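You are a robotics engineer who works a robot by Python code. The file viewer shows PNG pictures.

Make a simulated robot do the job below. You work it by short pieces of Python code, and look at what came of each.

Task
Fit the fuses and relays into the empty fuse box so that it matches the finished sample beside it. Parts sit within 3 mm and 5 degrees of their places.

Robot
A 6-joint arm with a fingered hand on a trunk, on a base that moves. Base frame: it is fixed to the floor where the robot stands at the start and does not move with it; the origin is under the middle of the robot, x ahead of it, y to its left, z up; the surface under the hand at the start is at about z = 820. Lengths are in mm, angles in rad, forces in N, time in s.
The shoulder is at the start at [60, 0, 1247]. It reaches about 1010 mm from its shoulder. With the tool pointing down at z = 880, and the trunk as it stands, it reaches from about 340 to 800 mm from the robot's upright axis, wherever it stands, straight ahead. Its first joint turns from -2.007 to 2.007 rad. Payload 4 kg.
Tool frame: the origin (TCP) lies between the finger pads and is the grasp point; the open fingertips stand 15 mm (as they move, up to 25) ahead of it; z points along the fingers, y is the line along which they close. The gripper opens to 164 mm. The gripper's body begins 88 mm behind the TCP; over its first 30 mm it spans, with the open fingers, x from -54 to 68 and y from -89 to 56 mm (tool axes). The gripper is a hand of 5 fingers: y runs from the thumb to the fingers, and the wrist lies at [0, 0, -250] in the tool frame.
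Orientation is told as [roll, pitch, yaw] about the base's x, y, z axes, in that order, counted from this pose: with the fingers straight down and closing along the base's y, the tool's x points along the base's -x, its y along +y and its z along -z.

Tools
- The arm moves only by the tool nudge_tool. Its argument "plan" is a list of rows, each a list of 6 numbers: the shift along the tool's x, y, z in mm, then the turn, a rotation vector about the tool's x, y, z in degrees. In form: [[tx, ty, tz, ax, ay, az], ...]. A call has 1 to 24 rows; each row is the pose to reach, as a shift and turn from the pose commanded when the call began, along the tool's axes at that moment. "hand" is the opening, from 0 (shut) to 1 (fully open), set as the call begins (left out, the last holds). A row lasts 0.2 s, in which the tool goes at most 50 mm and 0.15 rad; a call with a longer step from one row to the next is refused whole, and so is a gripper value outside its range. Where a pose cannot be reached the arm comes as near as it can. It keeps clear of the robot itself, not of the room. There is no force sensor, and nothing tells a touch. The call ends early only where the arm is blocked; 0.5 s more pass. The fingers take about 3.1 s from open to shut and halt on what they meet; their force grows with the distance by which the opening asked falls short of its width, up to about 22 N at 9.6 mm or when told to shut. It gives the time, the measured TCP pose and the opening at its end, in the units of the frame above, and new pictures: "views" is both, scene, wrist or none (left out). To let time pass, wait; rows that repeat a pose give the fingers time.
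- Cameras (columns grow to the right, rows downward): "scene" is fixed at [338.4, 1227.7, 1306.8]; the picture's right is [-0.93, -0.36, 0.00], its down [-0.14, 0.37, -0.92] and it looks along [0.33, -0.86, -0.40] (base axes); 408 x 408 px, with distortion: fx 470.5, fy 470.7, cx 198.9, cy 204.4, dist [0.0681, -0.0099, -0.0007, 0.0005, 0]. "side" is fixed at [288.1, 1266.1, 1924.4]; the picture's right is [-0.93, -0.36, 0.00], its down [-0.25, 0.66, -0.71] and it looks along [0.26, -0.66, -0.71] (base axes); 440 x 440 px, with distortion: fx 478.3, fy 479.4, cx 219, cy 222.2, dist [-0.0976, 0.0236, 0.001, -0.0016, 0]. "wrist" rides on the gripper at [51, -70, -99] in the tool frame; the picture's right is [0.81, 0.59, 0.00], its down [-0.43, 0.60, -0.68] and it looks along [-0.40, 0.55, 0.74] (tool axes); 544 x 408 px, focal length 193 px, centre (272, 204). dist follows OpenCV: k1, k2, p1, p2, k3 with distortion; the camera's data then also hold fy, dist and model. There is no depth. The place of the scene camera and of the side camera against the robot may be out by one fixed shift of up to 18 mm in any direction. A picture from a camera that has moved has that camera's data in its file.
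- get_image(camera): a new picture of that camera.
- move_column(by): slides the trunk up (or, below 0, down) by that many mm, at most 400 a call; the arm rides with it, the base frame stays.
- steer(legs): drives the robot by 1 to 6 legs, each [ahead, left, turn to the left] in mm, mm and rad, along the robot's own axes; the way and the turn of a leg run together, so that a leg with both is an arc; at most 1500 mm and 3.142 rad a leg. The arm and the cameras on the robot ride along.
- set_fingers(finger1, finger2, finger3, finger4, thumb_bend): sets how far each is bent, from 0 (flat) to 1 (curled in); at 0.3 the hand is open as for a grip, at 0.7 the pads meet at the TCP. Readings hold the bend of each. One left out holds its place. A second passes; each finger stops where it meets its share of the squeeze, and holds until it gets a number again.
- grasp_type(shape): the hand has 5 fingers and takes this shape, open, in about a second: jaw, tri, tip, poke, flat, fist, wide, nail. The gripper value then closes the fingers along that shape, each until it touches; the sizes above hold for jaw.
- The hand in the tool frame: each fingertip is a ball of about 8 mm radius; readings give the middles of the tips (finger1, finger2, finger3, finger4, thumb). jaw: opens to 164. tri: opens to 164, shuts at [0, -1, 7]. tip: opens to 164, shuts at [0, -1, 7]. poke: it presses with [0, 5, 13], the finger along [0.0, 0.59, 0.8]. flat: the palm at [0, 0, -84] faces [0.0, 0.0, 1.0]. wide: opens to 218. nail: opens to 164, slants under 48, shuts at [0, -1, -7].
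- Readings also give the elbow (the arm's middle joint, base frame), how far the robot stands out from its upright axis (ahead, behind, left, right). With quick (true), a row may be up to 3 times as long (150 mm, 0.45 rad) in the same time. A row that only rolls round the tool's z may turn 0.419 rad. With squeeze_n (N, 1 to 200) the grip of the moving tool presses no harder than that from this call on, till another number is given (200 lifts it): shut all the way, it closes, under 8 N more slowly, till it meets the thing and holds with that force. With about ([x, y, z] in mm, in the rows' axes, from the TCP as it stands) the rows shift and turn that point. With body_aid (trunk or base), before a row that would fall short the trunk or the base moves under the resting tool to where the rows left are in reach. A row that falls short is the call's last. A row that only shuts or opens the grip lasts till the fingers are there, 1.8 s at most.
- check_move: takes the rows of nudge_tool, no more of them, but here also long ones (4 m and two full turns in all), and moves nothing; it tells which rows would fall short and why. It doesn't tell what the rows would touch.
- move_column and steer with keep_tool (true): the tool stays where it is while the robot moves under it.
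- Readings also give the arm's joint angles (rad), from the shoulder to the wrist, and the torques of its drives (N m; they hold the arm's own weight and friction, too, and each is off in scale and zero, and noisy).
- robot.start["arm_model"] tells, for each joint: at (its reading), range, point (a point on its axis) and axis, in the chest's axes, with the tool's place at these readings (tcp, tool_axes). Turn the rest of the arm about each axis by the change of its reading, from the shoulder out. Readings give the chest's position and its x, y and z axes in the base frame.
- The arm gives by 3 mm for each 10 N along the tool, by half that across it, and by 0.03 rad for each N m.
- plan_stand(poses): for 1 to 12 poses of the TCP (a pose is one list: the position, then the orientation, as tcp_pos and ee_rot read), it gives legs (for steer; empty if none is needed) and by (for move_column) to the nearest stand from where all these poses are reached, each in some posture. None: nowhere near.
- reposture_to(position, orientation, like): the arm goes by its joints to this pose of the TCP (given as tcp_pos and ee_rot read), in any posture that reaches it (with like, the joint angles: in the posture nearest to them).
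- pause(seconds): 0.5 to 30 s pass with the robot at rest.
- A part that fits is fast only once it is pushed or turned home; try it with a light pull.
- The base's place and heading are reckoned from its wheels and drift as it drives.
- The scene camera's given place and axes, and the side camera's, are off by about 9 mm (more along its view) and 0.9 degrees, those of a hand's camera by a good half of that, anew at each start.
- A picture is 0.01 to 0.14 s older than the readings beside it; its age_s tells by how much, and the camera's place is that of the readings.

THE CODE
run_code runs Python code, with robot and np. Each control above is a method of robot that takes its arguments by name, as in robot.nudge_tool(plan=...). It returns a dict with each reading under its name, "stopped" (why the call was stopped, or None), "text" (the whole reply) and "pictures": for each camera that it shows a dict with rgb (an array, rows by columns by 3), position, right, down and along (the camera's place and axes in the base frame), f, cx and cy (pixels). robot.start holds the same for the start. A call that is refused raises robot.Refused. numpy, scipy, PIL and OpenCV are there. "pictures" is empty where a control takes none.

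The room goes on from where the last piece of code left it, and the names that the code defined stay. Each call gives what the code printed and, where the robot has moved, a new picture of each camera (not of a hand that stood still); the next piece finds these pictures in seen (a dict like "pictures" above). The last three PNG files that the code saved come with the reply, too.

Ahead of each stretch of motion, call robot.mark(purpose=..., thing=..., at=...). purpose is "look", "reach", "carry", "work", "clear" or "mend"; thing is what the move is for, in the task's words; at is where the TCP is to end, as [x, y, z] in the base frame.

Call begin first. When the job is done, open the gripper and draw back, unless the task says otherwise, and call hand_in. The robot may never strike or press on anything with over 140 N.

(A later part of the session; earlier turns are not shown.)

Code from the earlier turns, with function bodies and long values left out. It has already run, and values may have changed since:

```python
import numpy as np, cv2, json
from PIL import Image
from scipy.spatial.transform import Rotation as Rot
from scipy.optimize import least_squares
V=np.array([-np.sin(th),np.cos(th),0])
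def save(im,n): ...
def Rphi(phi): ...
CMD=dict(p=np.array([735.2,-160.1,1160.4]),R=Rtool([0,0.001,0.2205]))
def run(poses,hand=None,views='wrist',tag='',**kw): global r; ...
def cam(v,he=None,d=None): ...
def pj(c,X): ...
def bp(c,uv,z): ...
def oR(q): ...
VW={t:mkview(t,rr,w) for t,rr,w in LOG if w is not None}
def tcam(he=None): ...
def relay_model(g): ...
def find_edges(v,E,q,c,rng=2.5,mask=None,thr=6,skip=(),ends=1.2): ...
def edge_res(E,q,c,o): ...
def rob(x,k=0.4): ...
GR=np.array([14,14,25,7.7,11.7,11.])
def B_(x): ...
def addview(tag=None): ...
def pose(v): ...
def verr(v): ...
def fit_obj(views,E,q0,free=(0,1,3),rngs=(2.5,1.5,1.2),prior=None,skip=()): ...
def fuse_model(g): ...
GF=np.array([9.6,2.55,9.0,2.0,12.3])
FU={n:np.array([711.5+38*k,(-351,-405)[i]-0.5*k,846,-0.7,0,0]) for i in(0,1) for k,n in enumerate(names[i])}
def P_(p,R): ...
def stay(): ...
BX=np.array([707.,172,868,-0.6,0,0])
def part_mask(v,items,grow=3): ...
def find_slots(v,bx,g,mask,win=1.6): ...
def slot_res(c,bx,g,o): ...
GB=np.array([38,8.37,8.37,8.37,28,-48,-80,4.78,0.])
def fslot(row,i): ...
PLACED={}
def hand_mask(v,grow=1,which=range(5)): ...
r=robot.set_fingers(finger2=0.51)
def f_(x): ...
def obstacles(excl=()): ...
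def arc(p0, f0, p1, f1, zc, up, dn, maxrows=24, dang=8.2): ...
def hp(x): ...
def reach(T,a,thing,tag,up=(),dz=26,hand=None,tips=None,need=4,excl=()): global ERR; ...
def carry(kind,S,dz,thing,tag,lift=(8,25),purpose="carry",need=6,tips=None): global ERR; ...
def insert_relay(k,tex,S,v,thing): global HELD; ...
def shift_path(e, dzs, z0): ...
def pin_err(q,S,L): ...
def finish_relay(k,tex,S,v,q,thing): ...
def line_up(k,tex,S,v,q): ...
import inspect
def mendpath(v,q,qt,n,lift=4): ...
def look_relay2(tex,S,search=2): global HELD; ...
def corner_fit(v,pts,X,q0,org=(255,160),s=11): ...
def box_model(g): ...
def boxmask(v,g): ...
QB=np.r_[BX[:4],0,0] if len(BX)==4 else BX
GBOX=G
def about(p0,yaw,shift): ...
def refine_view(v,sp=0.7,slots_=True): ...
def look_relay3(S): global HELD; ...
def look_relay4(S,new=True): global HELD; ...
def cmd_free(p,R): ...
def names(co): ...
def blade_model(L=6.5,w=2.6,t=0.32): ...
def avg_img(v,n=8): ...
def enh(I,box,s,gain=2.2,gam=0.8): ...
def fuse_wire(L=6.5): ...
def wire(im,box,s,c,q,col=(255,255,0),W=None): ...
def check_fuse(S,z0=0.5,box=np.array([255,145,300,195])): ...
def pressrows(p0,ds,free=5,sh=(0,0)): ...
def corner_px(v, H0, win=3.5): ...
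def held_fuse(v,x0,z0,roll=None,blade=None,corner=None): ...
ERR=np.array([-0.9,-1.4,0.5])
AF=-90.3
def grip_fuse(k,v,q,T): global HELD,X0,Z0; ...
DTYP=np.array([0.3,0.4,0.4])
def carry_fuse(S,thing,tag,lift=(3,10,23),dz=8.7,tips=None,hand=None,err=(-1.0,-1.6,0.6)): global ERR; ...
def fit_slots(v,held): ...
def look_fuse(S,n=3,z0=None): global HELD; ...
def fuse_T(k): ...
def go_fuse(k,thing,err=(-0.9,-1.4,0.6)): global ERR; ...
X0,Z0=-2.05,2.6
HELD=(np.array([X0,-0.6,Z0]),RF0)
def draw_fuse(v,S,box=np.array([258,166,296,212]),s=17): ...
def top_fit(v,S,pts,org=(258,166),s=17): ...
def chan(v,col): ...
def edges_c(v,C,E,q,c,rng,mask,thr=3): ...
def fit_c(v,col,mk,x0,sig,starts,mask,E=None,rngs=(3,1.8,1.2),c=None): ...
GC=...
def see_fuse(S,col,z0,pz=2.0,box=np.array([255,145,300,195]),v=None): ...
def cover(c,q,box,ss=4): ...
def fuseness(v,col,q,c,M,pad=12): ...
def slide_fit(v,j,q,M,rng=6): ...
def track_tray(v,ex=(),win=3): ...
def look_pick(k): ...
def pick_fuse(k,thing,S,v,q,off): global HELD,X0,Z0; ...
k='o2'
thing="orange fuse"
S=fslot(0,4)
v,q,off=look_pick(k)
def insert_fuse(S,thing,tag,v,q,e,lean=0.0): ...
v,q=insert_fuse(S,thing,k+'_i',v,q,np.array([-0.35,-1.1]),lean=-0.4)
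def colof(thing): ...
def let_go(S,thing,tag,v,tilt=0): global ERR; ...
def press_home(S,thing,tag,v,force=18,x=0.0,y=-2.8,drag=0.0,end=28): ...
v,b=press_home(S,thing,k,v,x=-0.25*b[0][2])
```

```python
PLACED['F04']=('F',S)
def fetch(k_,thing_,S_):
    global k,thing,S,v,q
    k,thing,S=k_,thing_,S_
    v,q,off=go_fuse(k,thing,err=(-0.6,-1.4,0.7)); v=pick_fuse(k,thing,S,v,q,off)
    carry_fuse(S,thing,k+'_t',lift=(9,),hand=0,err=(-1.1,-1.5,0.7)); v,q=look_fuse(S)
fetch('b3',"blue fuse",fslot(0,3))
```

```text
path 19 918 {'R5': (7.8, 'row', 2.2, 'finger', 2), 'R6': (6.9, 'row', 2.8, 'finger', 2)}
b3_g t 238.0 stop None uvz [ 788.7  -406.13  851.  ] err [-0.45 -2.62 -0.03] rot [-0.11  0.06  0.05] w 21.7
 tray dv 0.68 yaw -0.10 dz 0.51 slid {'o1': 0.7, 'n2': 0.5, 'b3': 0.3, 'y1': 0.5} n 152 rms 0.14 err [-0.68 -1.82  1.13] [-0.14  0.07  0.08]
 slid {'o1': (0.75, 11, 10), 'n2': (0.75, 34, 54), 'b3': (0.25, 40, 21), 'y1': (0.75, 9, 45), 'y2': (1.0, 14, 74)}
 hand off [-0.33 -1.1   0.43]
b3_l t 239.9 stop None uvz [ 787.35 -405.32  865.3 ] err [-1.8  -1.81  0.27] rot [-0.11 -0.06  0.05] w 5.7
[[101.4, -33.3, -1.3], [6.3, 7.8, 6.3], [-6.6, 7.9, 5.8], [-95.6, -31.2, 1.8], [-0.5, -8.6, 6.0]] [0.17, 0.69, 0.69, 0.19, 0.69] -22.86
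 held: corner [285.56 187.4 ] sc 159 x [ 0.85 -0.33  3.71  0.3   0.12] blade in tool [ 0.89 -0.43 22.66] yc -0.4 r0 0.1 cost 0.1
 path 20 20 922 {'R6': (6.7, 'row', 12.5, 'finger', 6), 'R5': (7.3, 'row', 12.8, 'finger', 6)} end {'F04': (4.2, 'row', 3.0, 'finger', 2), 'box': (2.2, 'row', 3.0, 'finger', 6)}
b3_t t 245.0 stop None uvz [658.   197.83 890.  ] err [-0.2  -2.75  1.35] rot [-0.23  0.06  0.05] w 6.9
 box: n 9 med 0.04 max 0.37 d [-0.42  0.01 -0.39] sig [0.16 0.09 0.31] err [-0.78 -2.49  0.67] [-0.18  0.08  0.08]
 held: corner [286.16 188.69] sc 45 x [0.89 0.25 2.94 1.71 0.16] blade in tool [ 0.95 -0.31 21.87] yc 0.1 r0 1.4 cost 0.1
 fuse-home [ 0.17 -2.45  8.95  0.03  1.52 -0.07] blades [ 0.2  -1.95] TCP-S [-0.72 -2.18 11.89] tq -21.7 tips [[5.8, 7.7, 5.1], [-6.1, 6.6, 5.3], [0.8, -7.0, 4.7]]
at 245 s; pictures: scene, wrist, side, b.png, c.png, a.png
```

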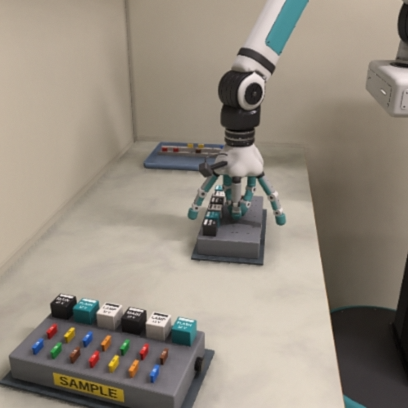

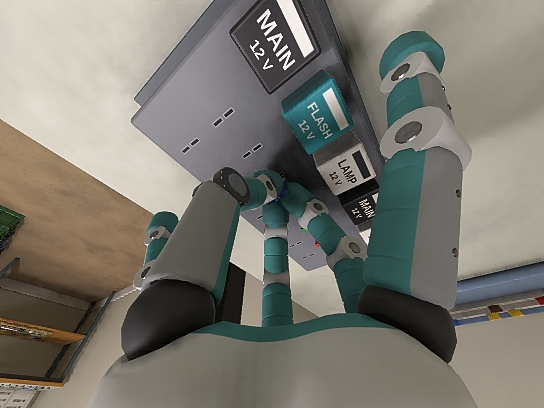

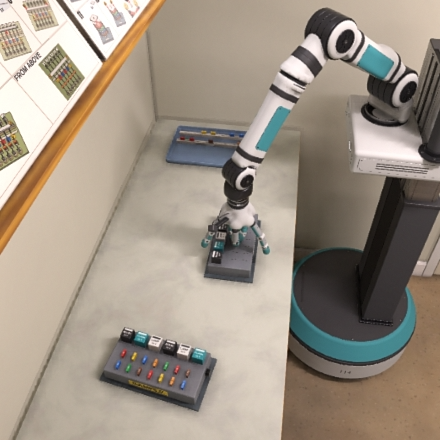

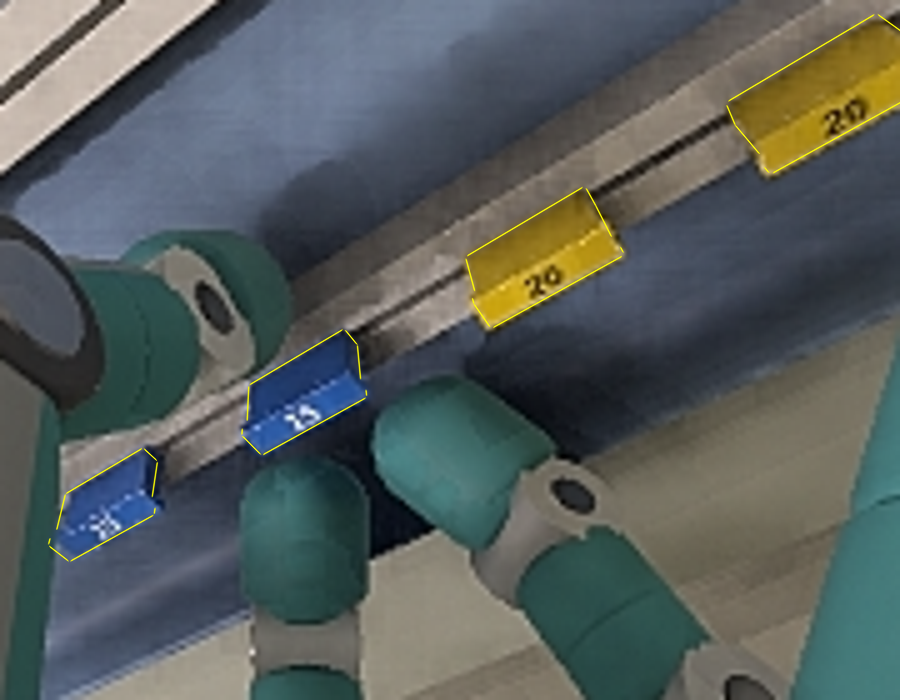

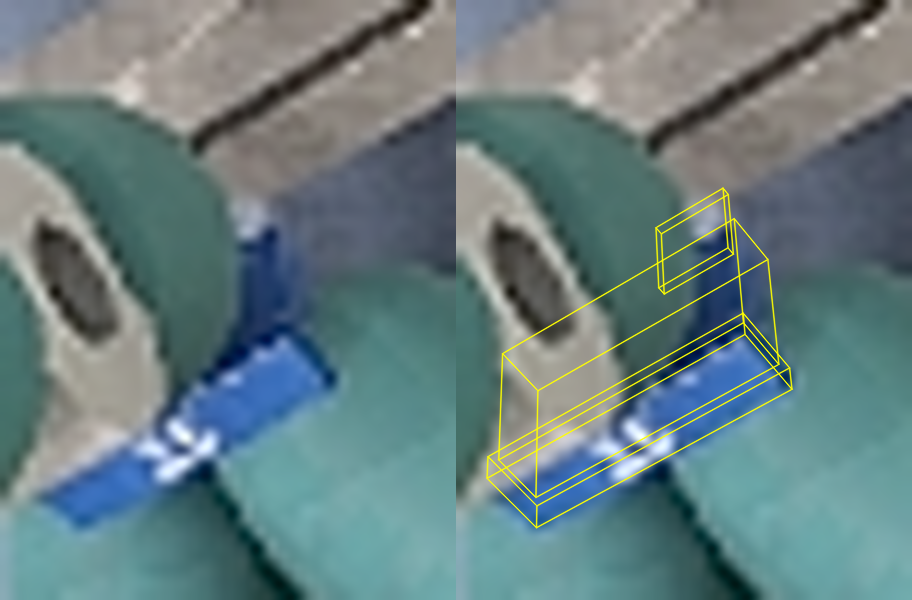

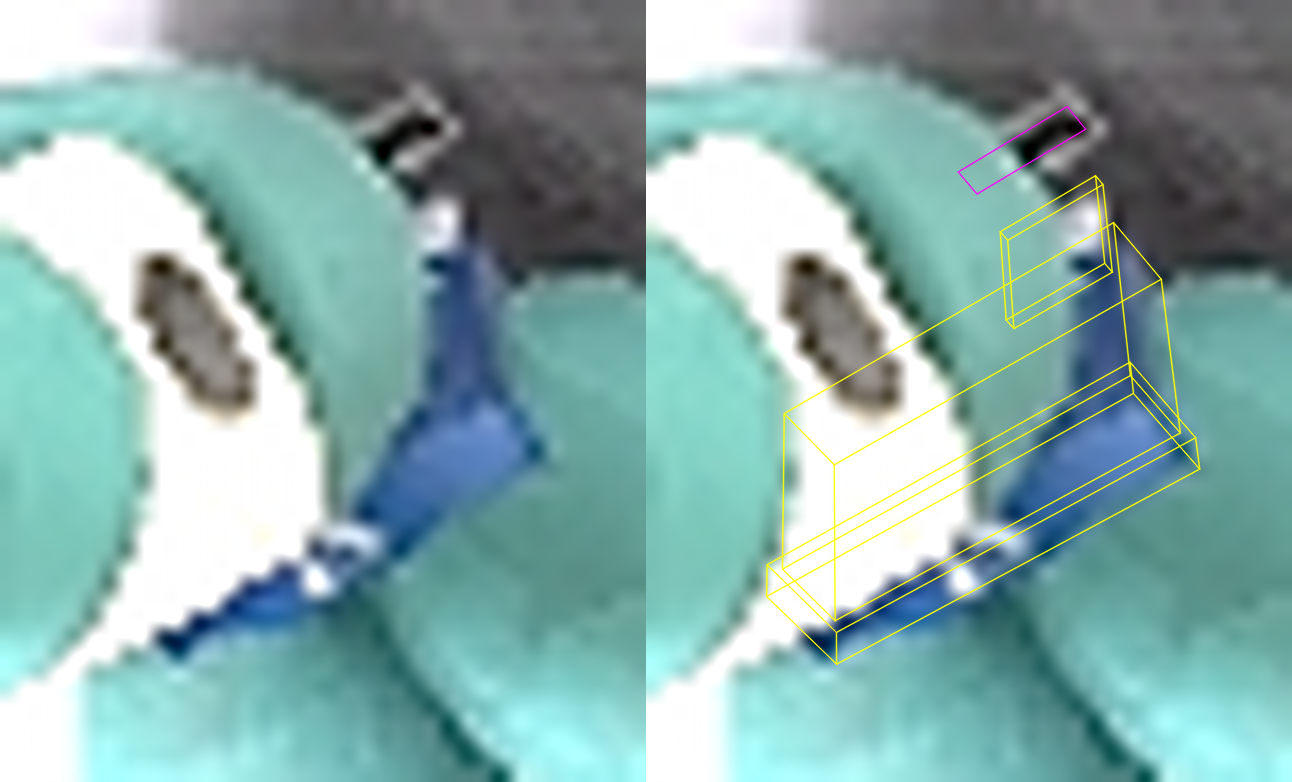

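```python
v,q=insert_fuse(S,thing,k+'_i',v,q,np.array([0.15,-1.95]),lean=0.4)
```

```text
b3_i t 246.6 stop None uvz [657.23 200.35 880.8 ] err [ 0.4  -1.97  3.9 ] rot [-0.17 -0.11  0.17] w 6.5
 box: n 8 med 0.04 max 0.18 d [-0.63  0.01 -0.25] sig [0.15 0.09 0.26] err [-0.44 -1.97  4.  ] [-0.23 -0.1   0.13]
 held: corner [285.59 187.77] sc 54 x [ 1.17 -1.    2.31 -0.12  0.06] blade in tool [ 1.19 -0.96 21.25] yc -1.2 r0 -0.4 cost 0.1
 fuse-home [-0.58  1.08  1.16  0.07 -0.35 -0.16] blades [-0.52  0.96] TCP-S [-1.75  0.09  3.47] tq -17.59 tips [[6.0, 5.6, 5.6], [-4.8, 5.6, 4.3], [-0.1, -8.0, 5.1]]
at 247 s; pictures: scene, wrist, side, a.png
```

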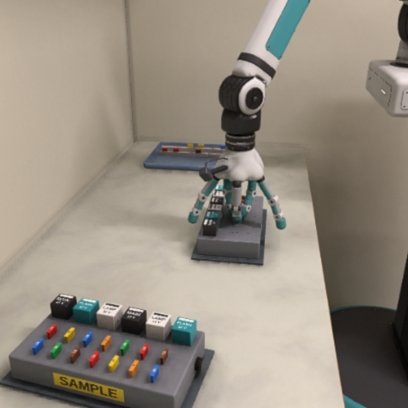

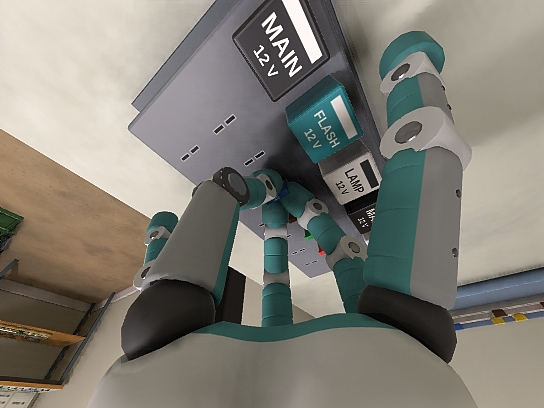

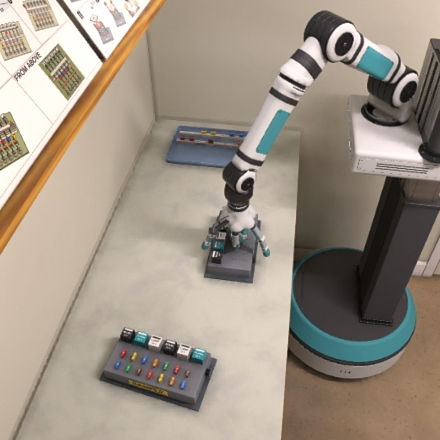

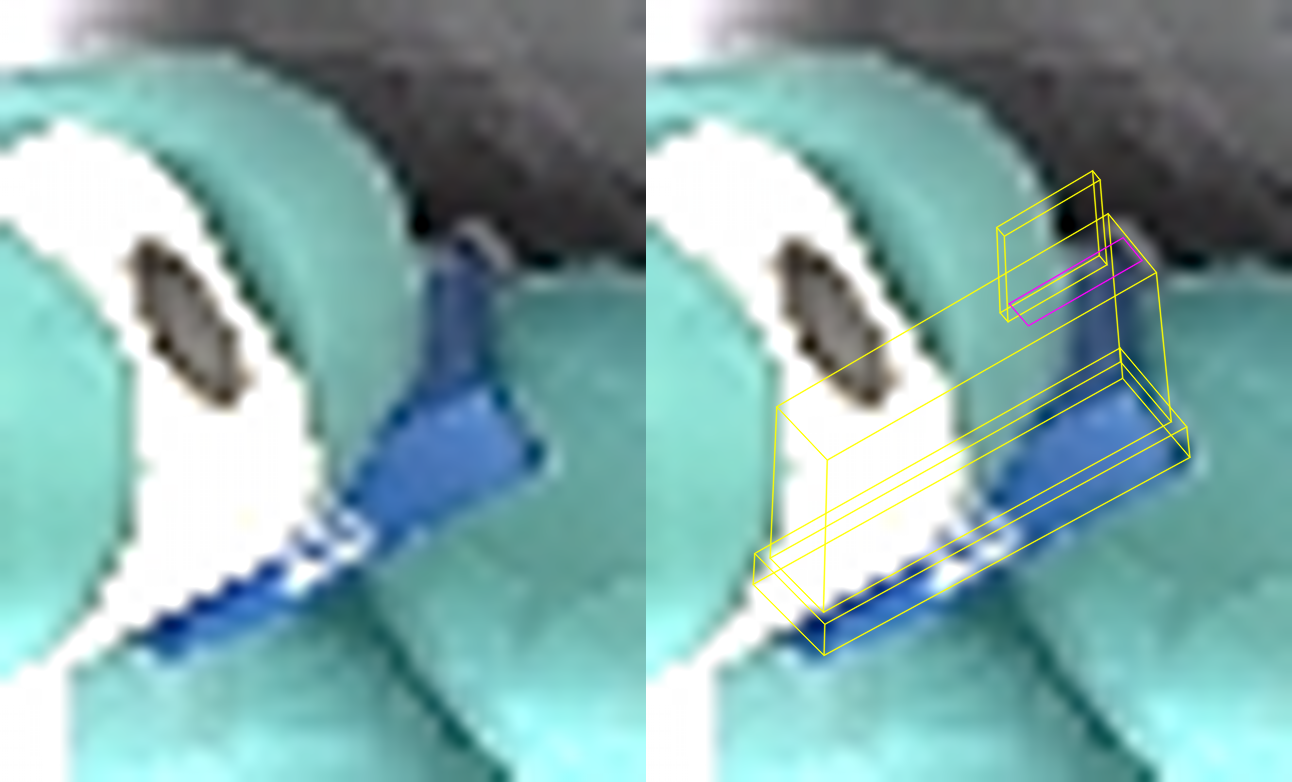

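```python
exec(inspect.getsource(let_go).replace("0.5<b[0][0]<5.3","-1.5<b[0][0]<5.3").replace("[0,-2.8,0]","[0,-1.8,0]").replace("colof(thing),3.0","colof(thing),2.0"))
def seat(tilt=0):
    global v,b
    v,b=let_go(S,thing,k,v,tilt)
    v,b=press_home(S,thing,k,v,force=16,y=-1.8,x=float(np.clip(-0.25*b[0][2],-2,2)))
    assert b[0][0]<0.5,'not home'
seat()
```

```text
b3_r t 247.8 stop None uvz [658.09 199.14 901.4 ] err [-1.05 -1.03  0.37] rot [-0.17  0.06 -0.  ] w 17.8
 box: n 9 med 0.09 max 0.21 d [-0.43 -0.17  0.05] sig [0.16 0.1  0.33] err [-1.09 -1.7   0.73] [-0.21  0.03  0.08]
 proud 2.72 roll 0.1 pitch -1.0 [-0.06  0.02] sig [0.7  1.35 2.21] score 14.2 TCP-S [-0.09 -1.8  24.33]
b3_pr t 250.3 stop None uvz [658.2  201.47 890.7 ] err [ 0.7   3.06 15.7 ] rot [ 0.51 -0.46  0.11] w 0.2
 box: n 9 med 0.08 max 0.21 d [-0.3  -0.37  0.27] sig [0.16 0.09 0.29] err [ 0.42  2.53 16.2 ] [ 0.42 -0.39  0.13]
 pressed: TCP-S [-0.21  0.67 13.77] thumb over top 10.3 tq -3.48 [[5.3, 8.8, 9.1], [-5.6, 8.4, 10.0], [0.4, -0.8, 3.5]]
b3_u t 251.4 stop None uvz [658.13 198.41 905.3 ] err [-1.34 -1.82  0.6 ] rot [-0.29  0.12 -0.  ] w 22.1
 box: n 9 med 0.11 max 0.26 d [-0.01  0.38  0.08] sig [0.19 0.1  0.37] err [-1.3  -1.89  0.41] [-0.29  0.11  0.04]
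 proud -0.41 roll 1.1 pitch 3.9 [-0.    0.03] sig [0.57 1.18 2.6 ] score 17.3 TCP-S [ 0.04 -1.93 27.69]
at 251 s; pictures: scene, wrist, side, a.png, b.png
```

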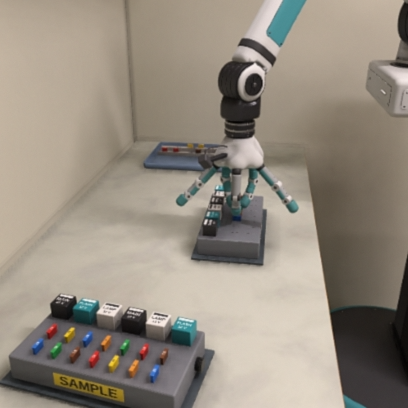

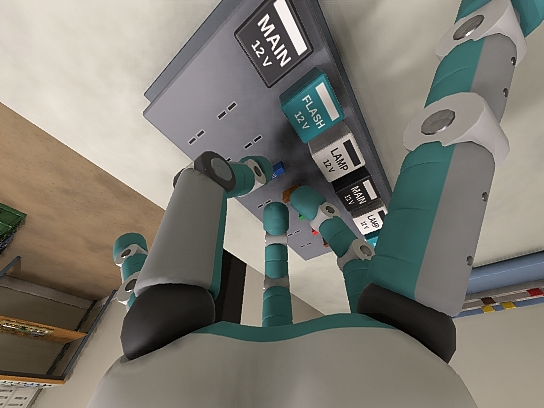

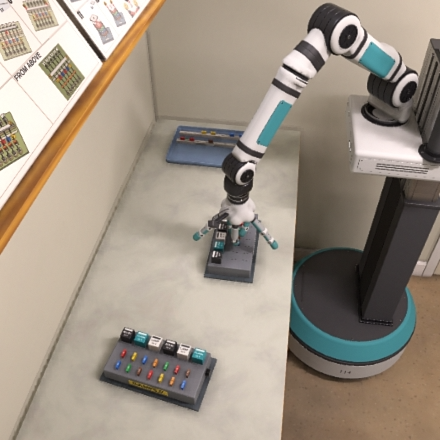

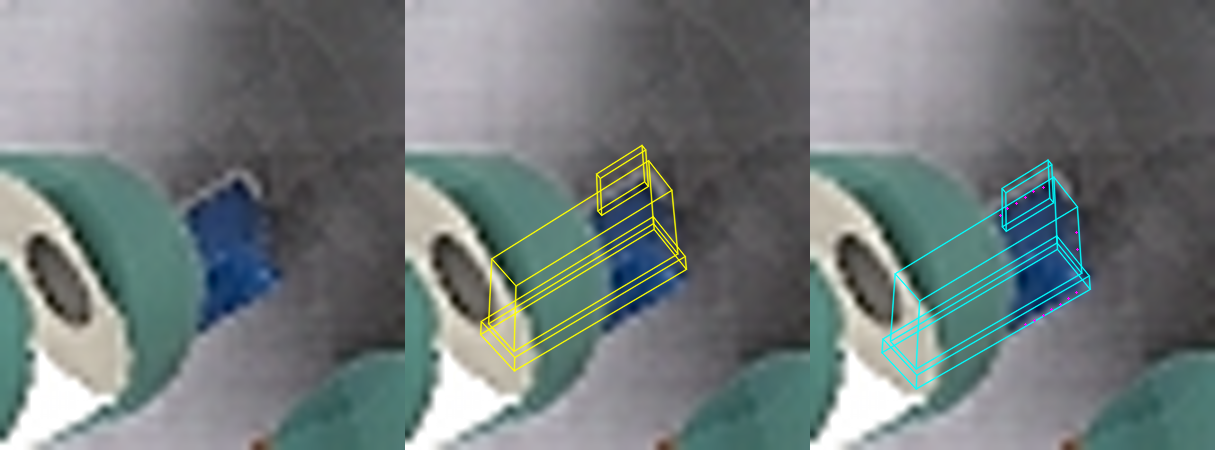

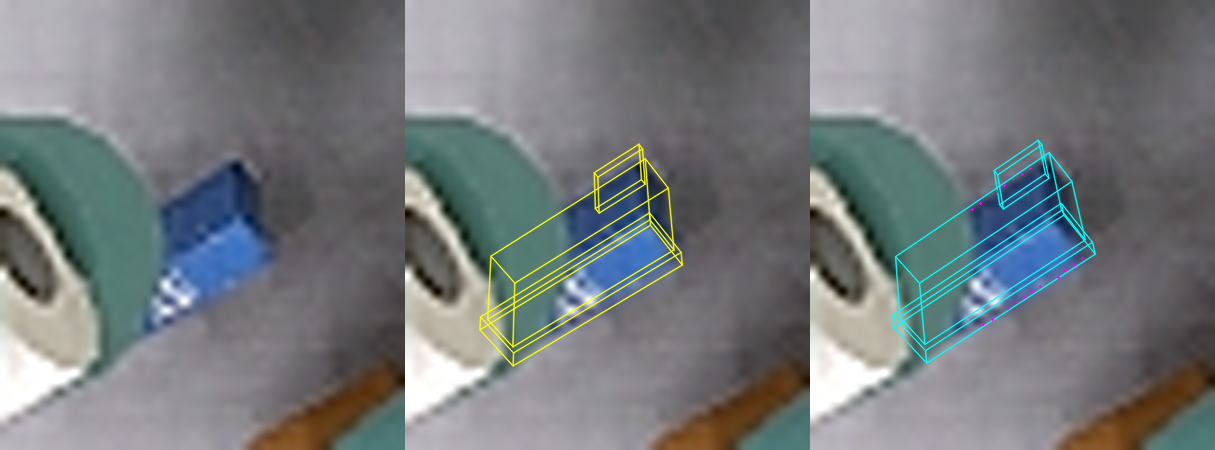

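```python
PLACED['F03']=('F',S)
tags=['n1_t','n1_p','n1_u','r1_t','r1_r','g1_t','g1_r','g12_u','o2_t','o2_r','o2_u','b3_t','b3_i','b3_r','b3_pr','b3_u']
def relmask(v,j):
    c=cam(v); dj=np.linalg.norm(PLACED[j][1][:3]-c[0])
    return hand_mask(v,3)|part_mask(v,[o for n_,o in PLACED.items() if n_!=j and n_[0]=='R' and np.linalg.norm(o[1][:3]-c[0])<dj],1)
RREF={}
for j in['R1','R2','R3','R4','R5','R6']:
    vs=[dict(VW[t],mask=relmask(VW[t],j)) for t in tags]
    o=fit_obj(vs,relay_model(GR),PLACED[j][1],free=(0,1,2,3,4,5),rngs=(1.8,1.2),prior=(1,1,1,1,1,1)); RREF[j]=o[0]; print(j,o[0]-PLACED[j][1],o[1:3])
Gb=GBOX.copy()
for rng in(2,1.2):
    OO=[]
    for t in tags[6:]+['bB_m10','bB_m11']:
        v_=VW[t]; E_,P__=box_model(Gb); c=cam(v_); m=hand_mask(v_,4)|part_mask(v_,list(PLACED.values()),3)
        OO.append((c,find_edges(v_,E_,QB,c,rng,m),find_edges(v_,P__,QB,c,rng,m|boxmask(v_,Gb))))
    def res2(g):
        E_,P__=box_model(g); out=[(g-GBOX)/0.5]
        for c,a_,b_ in OO:
            for M,o in((E_,a_),(P__,b_)):
                if o is not None and len(o['idx'])>2: out.append(rob(edge_res(M,QB,c,o))/0.45)
        return np.concatenate(out)
    s=least_squares(res2,Gb,x_scale='jac',max_nfev=15); Gb=s.x; print(Gb-GBOX,len(s.fun),np.sqrt(2*s.cost/len(s.fun))*.45)
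GBOX2=Gb
def fit_ref(v,held,use_slots=True,quiet=False):
    v['bmask']=v['mask']|part_mask(v,list(PLACED.values())+[held],2); E_,P__=box_model(GBOX2); Er=relay_model(GR); m=v['bmask']|hand_mask(v,4)
    v['d']=np.array([-0.3,0.1,0.1,0,0,0])+1e-5
    for rng in(3,1.8,1.2):
        c=cam(v); OO=[(E_,QB,find_edges(v,E_,QB,c,rng,m)),(P__,QB,find_edges(v,P__,QB,c,rng,m|boxmask(v,GBOX2)))]+[(Er,RREF[j],find_edges(v,Er,RREF[j],c,rng,relmask(v,j))) for j in RREF]
        OO=[o for o in OO if o[2] is not None and len(o[2]['idx'])>2]; o=find_slots(v,BX,GB,v['bmask']) if use_slots and rng<2 else[]
        def f(d):
            c=cam(v,None,d); out=[d[:3]/0.8,d[3:]/0.001]+[rob(edge_res(M,q_,c,oo),max(.4,rng/4))/1.0 for M,q_,oo in OO]
            if len(o): out.append(rob(slot_res(c,BX,GB,o),0.8))
            return np.concatenate(out)
        s=least_squares(f,v['d'],x_scale=[1,1,1,.001,.001,.001],max_nfev=15,jac=lambda x:np.stack([(f(x+e*h)-f(x-e*h))/(2*h) for e,h in zip(np.eye(6),[.02]*3+[2e-5]*3)],1)); v['d']=s.x
    if not quiet: print(' ref: slots',len(o),'pts',len(s.fun),'d',v['d'][:3],'sig',np.sqrt(np.diag(np.linalg.pinv(s.jac.T@s.jac)))[:3],'err',*verr(v))
for t,S_ in(('b3_t',fslot(0,3)),('b3_u',fslot(0,3)),('o2_t',fslot(0,4)),('g1_t',fslot(0,5))):
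    v_=dict(VW[t]); v_['mask']=hand_mask(v_); u0=pj(cam(v_),[S_[:3]+[7,0,-12.4]])[0]; d0=v_['d'].copy()
    fit_ref(v_,('F+',S_+[0,0,9,0,0,0]),use_slots=False,quiet=True); print(t,'no slots: dd',(v_['d']-d0)[:3],'px',pj(cam(v_),[S_[:3]+[7,0,-12.4]])[0]-u0)
```

```text
R1 [-0.05  0.    0.16 -0.26  0.27  0.86] (1280, 0.19)
R2 [0.07 0.02 0.22 0.46 0.08 0.35] (1883, 0.26)
R3 [-0.13  0.06  0.05 -0.05  0.04  0.54] (2122, 0.24)
R4 [-0.14  0.05 -0.4   0.6   0.15  0.03] (2132, 0.22)
R5 [-0.17  0.55  0.54  0.07  0.62 -0.06] (1210, 0.2)
R6 [-0.22  0.4  -0.06  0.44  1.19  0.47] (563, 0.21)
[-0.2   0.21  0.58 -0.15 -1.09  0.07  0.02  0.   -0.04  0.18] 5244 0.2251910658681839
[-0.1   0.26  0.72 -0.19 -1.27  0.05  0.04  0.   -0.04  0.14] 5065 0.18794275480001577
b3_t no slots: dd [-0.    0.01 -0.04] px [0.   0.03]
b3_u no slots: dd [0.06 0.03 0.08] px [-0.04  0.04]
o2_t no slots: dd [-0.08 -0.06 -0.06] px [ 0.04 -0.06]
g1_t no slots: dd [-0.08  0.11  0.03] px [0.17 0.05]
at 251 s; pictures: none, as the robot has not moved
```

```python
fit_slots=fit_ref
exec(inspect.getsource(pick_fuse).replace("[X0,-1.2,Z0]","[X0,-0.5,Z0]").replace("h[2]-1.5","h[2]-1.7"))
def fetch(k_,thing_,S_):
    global k,thing,S,v,q
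    k,thing,S=k_,thing_,S_
    v,q,off=go_fuse(k,thing,err=(-0.6,-1.5,0.8)); v=pick_fuse(k,thing,S,v,q,off)
    carry_fuse(S,thing,k+'_t',lift=(9,),hand=0,err=(-1.0,-1.9,0.7)); v,q=look_fuse(S)
fetch('y2',"yellow fuse",fslot(0,2))
```

```text
path 21 922 {}
y2_g t 256.7 stop None uvz [ 862.24 -407.2   850.7 ] err [-1.26 -4.22 -0.23] rot [-0.17  0.12 -0.  ] w 21.8
 tray dv -1.59 yaw -0.14 dz 0.68 slid {'r2': 0.6, 'y2': -0.9} n 99 rms 0.15 err [-1.55 -3.42  0.56] [-0.19  0.1   0.08]
 slid {'n2': (-1.0, 19, 12), 'r2': (1.0, 29, 51), 'r3': (-0.5, 122, 70), 'y1': (-1.5, 10, 11), 'y2': (-1.0, 17, 26)}
 hand off [ 0.05 -0.33 -0.24]
y2_l t 258.6 stop None uvz [ 862.19 -405.14  865.2 ] err [-1.31 -2.16  0.27] rot [-0.17  0.12 -0.  ] w 6.2
[[100.9, -32.3, -1.2], [6.9, 8.2, 6.4], [-7.4, 9.0, 5.9], [-101.2, -33.1, -1.5], [0.4, -9.1, 6.8]] [0.16, 0.69, 0.69, 0.16, 0.69] -25.11
 held: corner [285.46 187.92] sc 258 x [ 0.71 -0.34  3.08 -1.85 -0.02] blade in tool [ 0.71  0.27 22.01] yc -0.2 r0 -1.9 cost 0.0
 path 21 30 925 {} end {'F03': (4.1, 'row', 3.0, 'finger', 2), 'box': (2.2, 'row', 3.0, 'finger', 6)}
y2_t t 263.9 stop None uvz [659.15 227.28 887.8 ] err [ 0.54 -2.39  0.02] rot [-0.29  0.12 -0.  ] w 5.8
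 ref: slots 7 pts 758 d [-0.2   0.27  0.2 ] sig [0.03 0.05 0.1 ] err [-0.09 -2.43  0.82] [-0.22  0.07  0.1 ]
 held: corner [286.48 188.31] sc 68 x [ 1.19  0.02  2.69  1.23 -0.2 ] blade in tool [ 1.12 -0.39 21.63] yc -0.2 r0 1.3 cost 0.8
 fuse-home [ 1.44 -1.05  8.48  0.05  1.01  0.27] blades [ 1.35 -0.72] TCP-S [ 0.26 -1.02 11.17] tq -22.33 tips [[5.9, 7.1, 5.7], [-5.6, 6.8, 5.0], [0.4, -7.3, 4.9]]
at 264 s; pictures: scene, wrist, side, b.png, c.png, a.png
```

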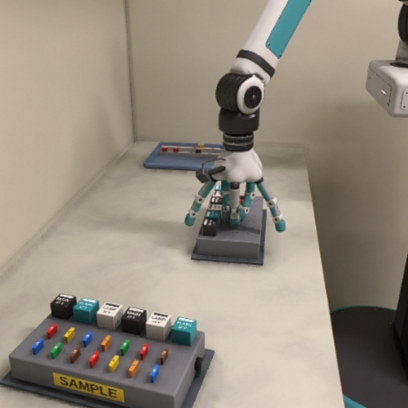

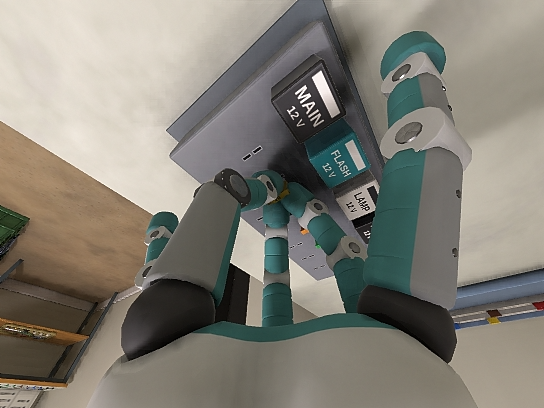

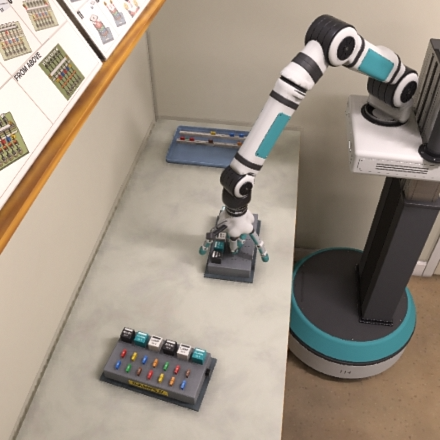

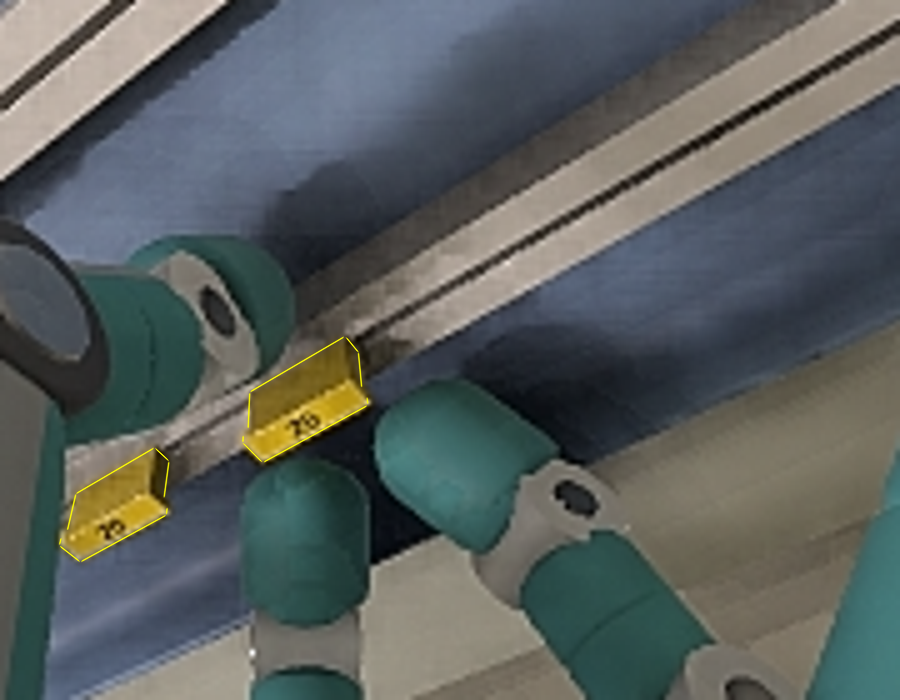

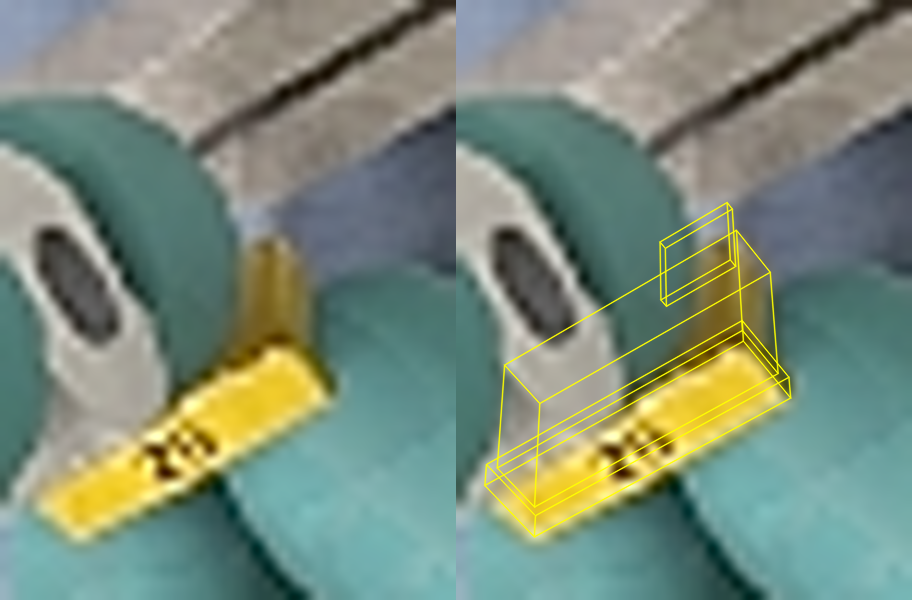

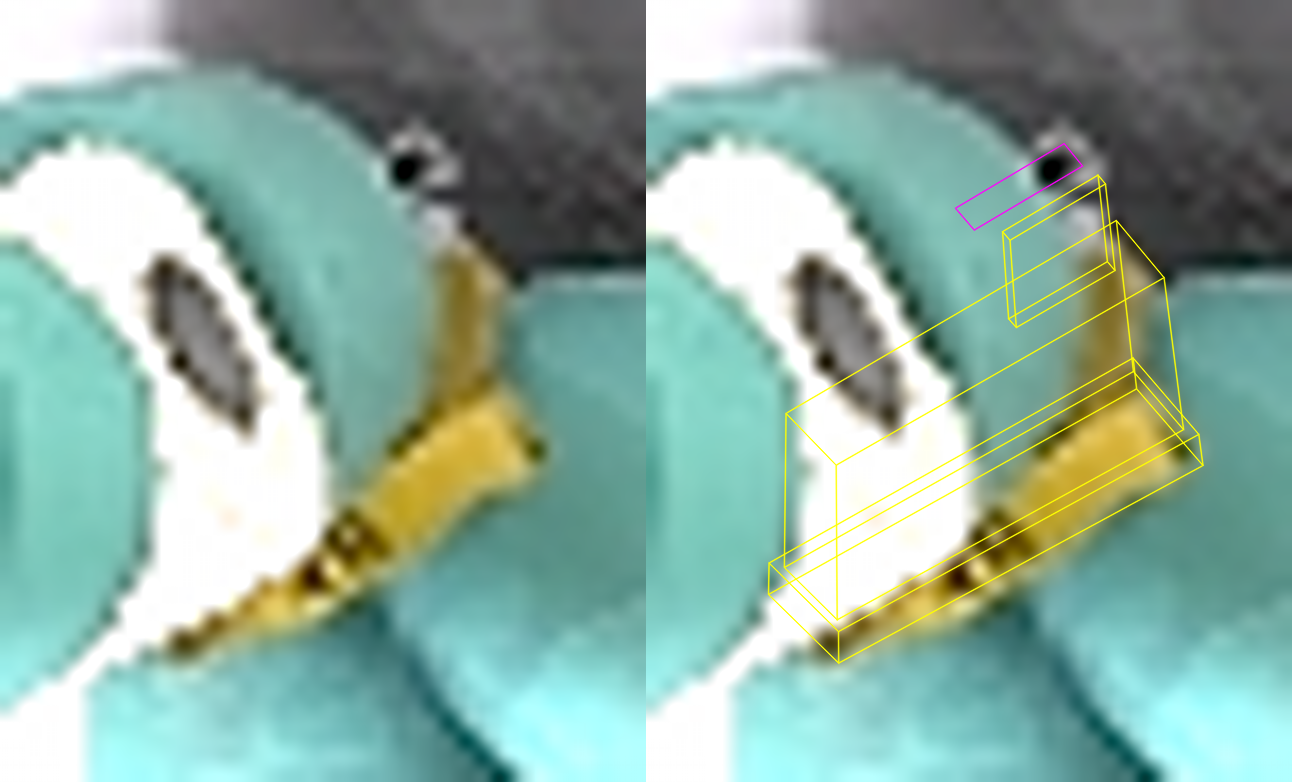

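```python
def corner_now(): return pj(tcam(),[HELD[1]@[GF[0],GF[1],0]+HELD[0]])[0]
def put(e,lean=0.2,tilt=0):
    global v,q
    c0=corner_now(); v,q=insert_fuse(S,thing,k+'_i',v,q,np.array(e,float),lean=lean); dc=corner_now()-c0; print(' corner moved',dc)
    save(np.array(Image.open('a.png')),'c.png')
    assert pose(v)[0][2]-S[2]<5.6 and dc[1]<1.8 and abs(dc[0])<2,'blades not in?'
    seat(tilt)
put([1.15,-0.75])
```

```text
y2_i t 265.5 stop None uvz [657.5  228.58 880.1 ] err [ 1.25 -1.45  3.6 ] rot [-0.12 -0.17  0.05] w 6.2
 ref: slots 6 pts 687 d [-0.21 -0.49  0.16] sig [0.03 0.05 0.1 ] err [ 0.43 -1.43  4.48] [-0.16 -0.09  0.11]
 held: corner [286.4 188.3] sc 75 x [ 1.31 -0.35  2.06 -1.76 -0.27] blade in tool [ 1.22  0.24 20.99] yc -0.4 r0 -1.6 cost 1.3
 fuse-home [-0.28  0.66  1.49  0.06 -1.93  0.18] blades [-0.34  0.02] TCP-S [-1.59  0.32  3.55] tq -17.93 tips [[5.8, 6.1, 5.0], [-5.3, 7.0, 3.7], [0.4, -7.3, 4.9]]
 corner moved [-0.1   0.01]
y2_r t 266.8 stop None uvz [659.11 225.24 900.9 ] err [-0.16 -2.93 -0.13] rot [-0.23  0.12  0.11] w 16.9
 ref: slots 7 pts 827 d [0.07 0.09 0.23] sig [0.04 0.06 0.11] err [-0.79 -2.46  0.44] [-0.19  0.08  0.13]
 proud 2.46 roll 0.3 pitch -2.2 [-0.04  0.01] sig [0.69 1.37 2.82] score 12.3 TCP-S [ 0.21 -2.56 24.04]
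y2_pr t 269.1 stop None uvz [659.62 228.   888.9 ] err [ 1.96  0.83 13.61] rot [ 0.23 -0.34  0.11] w 0.0
 ref: slots 6 pts 727 d [-0.32  0.51 -0.13] sig [0.04 0.06 0.12] err [ 0.77  1.1  14.19] [ 0.28 -0.31  0.19]
 pressed: TCP-S [ 0.16  0.   12.05] thumb over top 6.9 tq -6.24 [[5.6, 5.3, 11.0], [-6.4, 5.4, 10.3], [0.1, -1.5, 5.2]]
y2_u t 270.2 stop None uvz [659.24 228.6  905.7 ] err [-0.39 -0.39  0.71] rot [-0.17  0.06  0.11] w 12.7
 ref: slots 7 pts 812 d [-0.57 -0.47 -0.06] sig [0.04 0.07 0.11] err [-0.85 -1.2   0.81] [-0.17  0.08  0.14]
 proud -0.42 roll 0.1 pitch 1.8 [-0.    0.02] sig [0.59 1.24 3.44] score 15.4 TCP-S [ 0.52 -0.49 28.37]
at 270 s; pictures: scene, wrist, side, c.png, a.png, b.png
```

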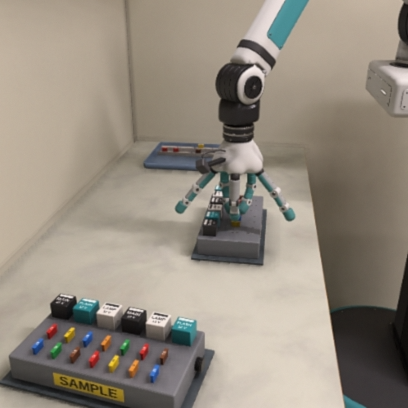

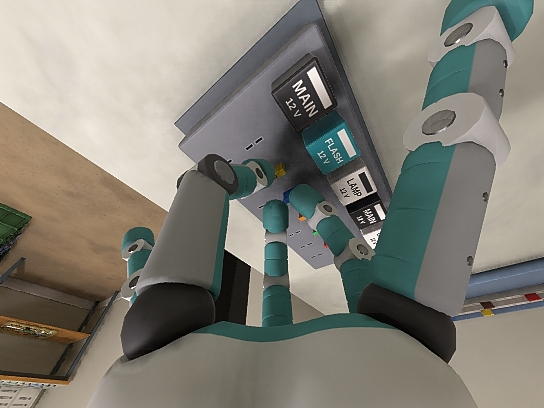

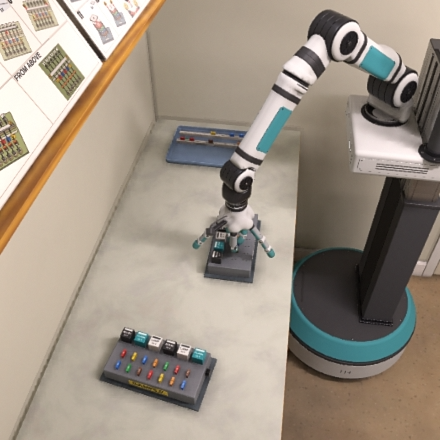

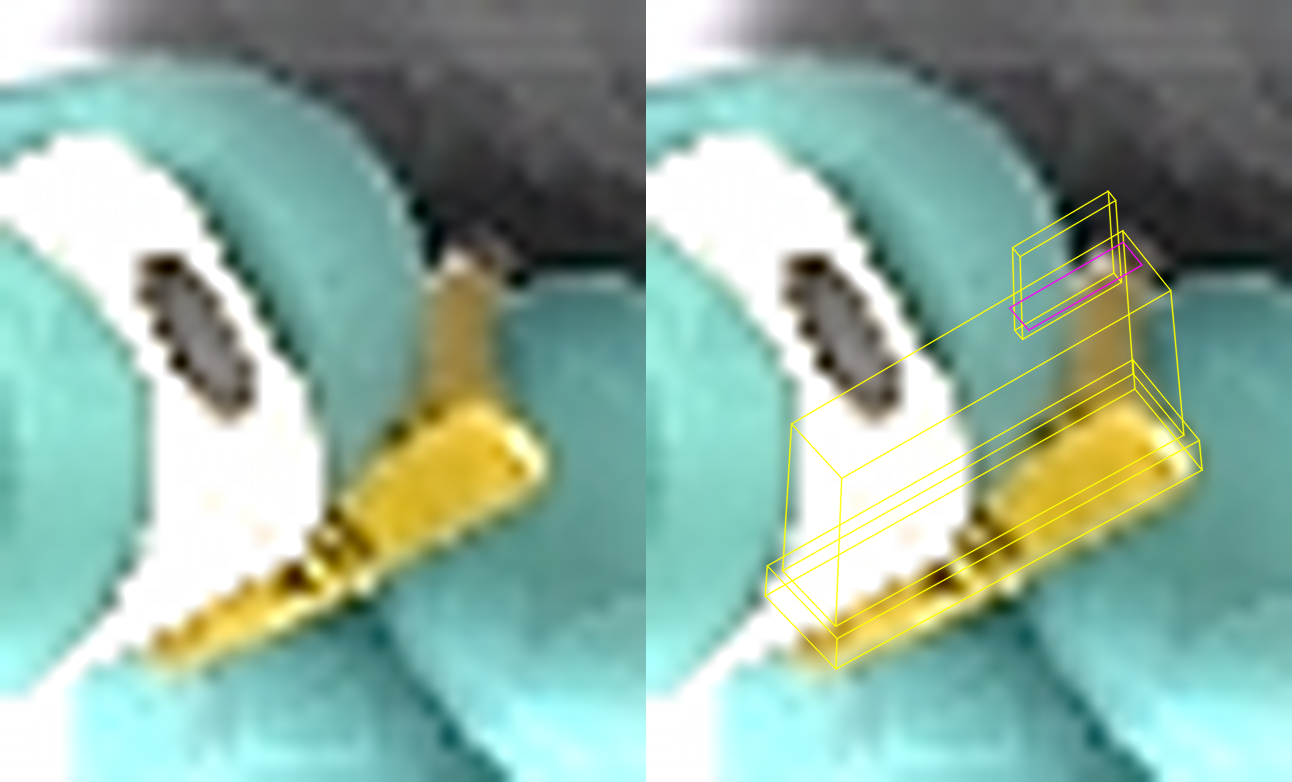

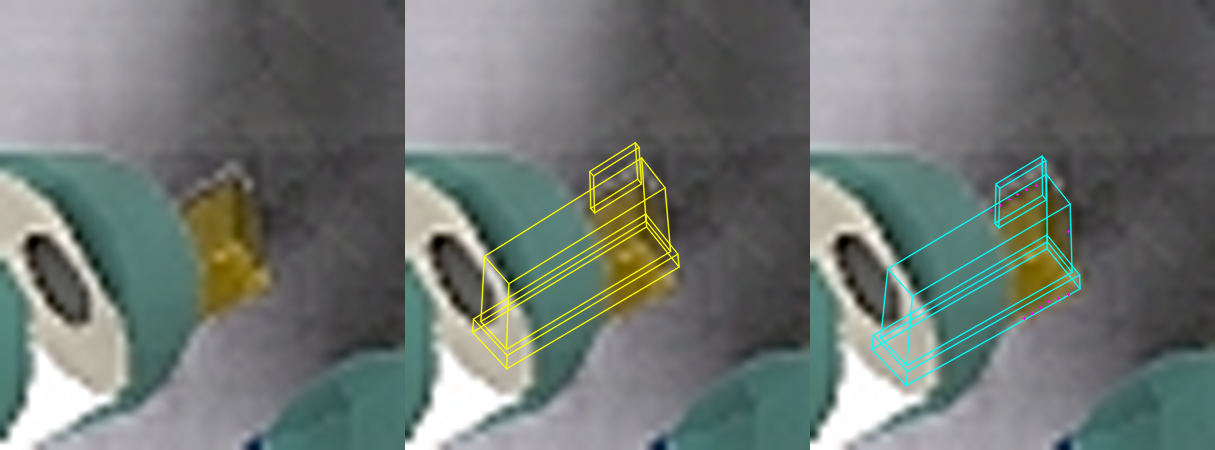

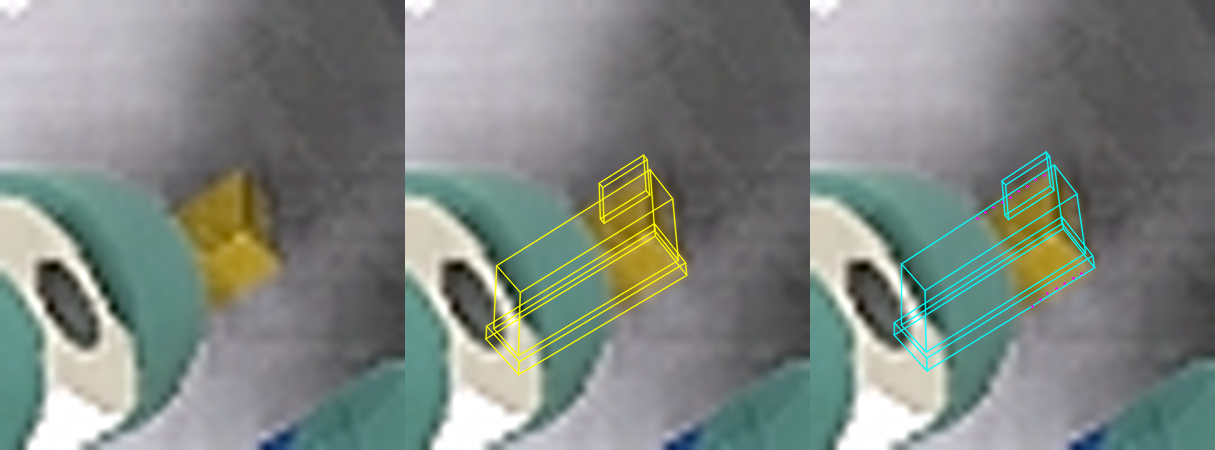

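```python
PLACED['F02']=('F',S)
gt=['r1_l2','g1_g','g1_g2','g1_l','y2_g']
for t in gt:   # bring each view into the tray's present frame
    v_=VW[t]; keep={j:q_.copy() for j,q_ in FU.items()}; v_['d']=np.r_[DTYP,0,0,0]; M=hand_mask(v_,1); best=None
    for dv in(-2,0,2):
        d=np.r_[DTYP+[0,dv,0],0,0,0]
        for rng in(3,1.5,1.2):
            OO=[(q_,edges_c(v_,chan(v_,j[0]),fuse_model(GC),q_,cam(v_,None,d),rng,M)) for j,q_ in FU.items() if (q_[:3]-cam(v_)[0])@cam(v_)[1][2]>30]; OO=[o for o in OO if o[1] is not None]
            f=lambda y:np.concatenate([rob(edge_res(fuse_model(GC),q_,cam(v_,None,y),o))/.35 for q_,o in OO]+[(y[:3]-DTYP)/[1,2,.7],y[3:]/.001])
            s=least_squares(f,d+1e-5,x_scale=[1,1,1,.001,.001,.001],jac=lambda x:np.stack([(f(x+e*h)-f(x-e*h))/(2*h) for e,h in zip(np.eye(6),[.02]*3+[2e-5]*3)],1)); d=s.x
        sc_=np.exp(-.5*s.fun**2).sum()
        if best is None or sc_>best[0]: best=(sc_,d)
    v_['d']=best[1]; print(t,best)
def fit_lying(vs,q0,sig=(5,5,3,20,10,10)):
    E=fuse_model(GC); q=np.array(q0,float)
    for rng in(5,3,2,1.2):
        OO=[(cam(v_),edges_c(v_,chan(v_,'g'),E,q,cam(v_),rng,hand_mask(v_,2)|v_.get('occ',False))) for v_ in vs]; OO=[o for o in OO if o[1] is not None]
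        f=lambda y:np.concatenate([rob(edge_res(E,y,c,o),max(.4,rng/3))/.35 for c,o in OO]+[(y-q0)/sig])
        s=least_squares(f,q,x_scale='jac',max_nfev=25); q=s.x
    print(q,len(s.fun),np.sqrt(2*s.cost/len(s.fun))*.35,np.sqrt(np.diag(np.linalg.pinv(s.jac.T@s.jac)))); return q
for t in gt:
    v_=VW[t]; m=np.zeros((408,544),np.uint8)
    C=np.array([[a,FU['r3'][1]+b,z] for a in(880,965) for b in(-7.5,7.5) for z in(823,835)]); cv2.fillConvexPoly(m,cv2.convexHull(pj(cam(v_),C).round().astype(np.int32)),1)
    v_['occ']=(cv2.dilate(m,np.ones((3,3),np.uint8))>0)|part_mask(v_,[('F',FU['r3'])],2)
v_=VW['g1_g2']
print(bp(cam(v_),[[70+820/4,60+302/4],[70+757/4,60+212/4],[70+877/4,60+255/4]],828))
qg=fit_lying([VW[t] for t in gt],[922,-367,825.5,90+5,90,0]); print(oR(qg))
ims=[]
for t in gt:
    v_=VW[t]; u=pj(cam(v_),[qg[:3]+oR(qg)@[0,0,-9]])[0].astype(int); box=np.r_[u-28,u+28]; im=enh(v_['img'],box,5,1.4); ims.append(np.vstack([im,wire(im,box,5,cam(v_),qg)]))
save(np.hstack(ims),'a.png')
```

```text
r1_l2 (np.float64(81.98913637119797), array([ 0.5 , -0.97,  0.35, -0.  ,  0.  ,  0.  ]))
g1_g (np.float64(38.064937382777046), array([-0.32, -1.02, -0.12, -0.  ,  0.  ,  0.  ]))
g1_g2 (np.float64(70.32150743451216), array([ 0.55,  0.43, -0.36, -0.  ,  0.  ,  0.  ]))
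g1_l (np.float64(51.44909170242163), array([ 0.16,  1.86,  0.09, -0.  ,  0.  ,  0.  ]))
y2_g (np.float64(81.90119370414568), array([ 0.4 ,  0.47,  0.97, -0.  ,  0.  ,  0.  ]))
[[ 921.56 -376.7   828.  ]
 [ 922.   -359.59  828.  ]
 [ 933.25 -375.84  828.  ]]
[ 922.  -367.   825.5   95.    90.     0. ] 6 0.0 [ 5.  5.  3. 20. 10. 10.]
[[-0.09 -0.    1.  ]
 [ 1.   -0.    0.09]
 [ 0.    1.    0.  ]]
at 270 s; pictures: a.png
```

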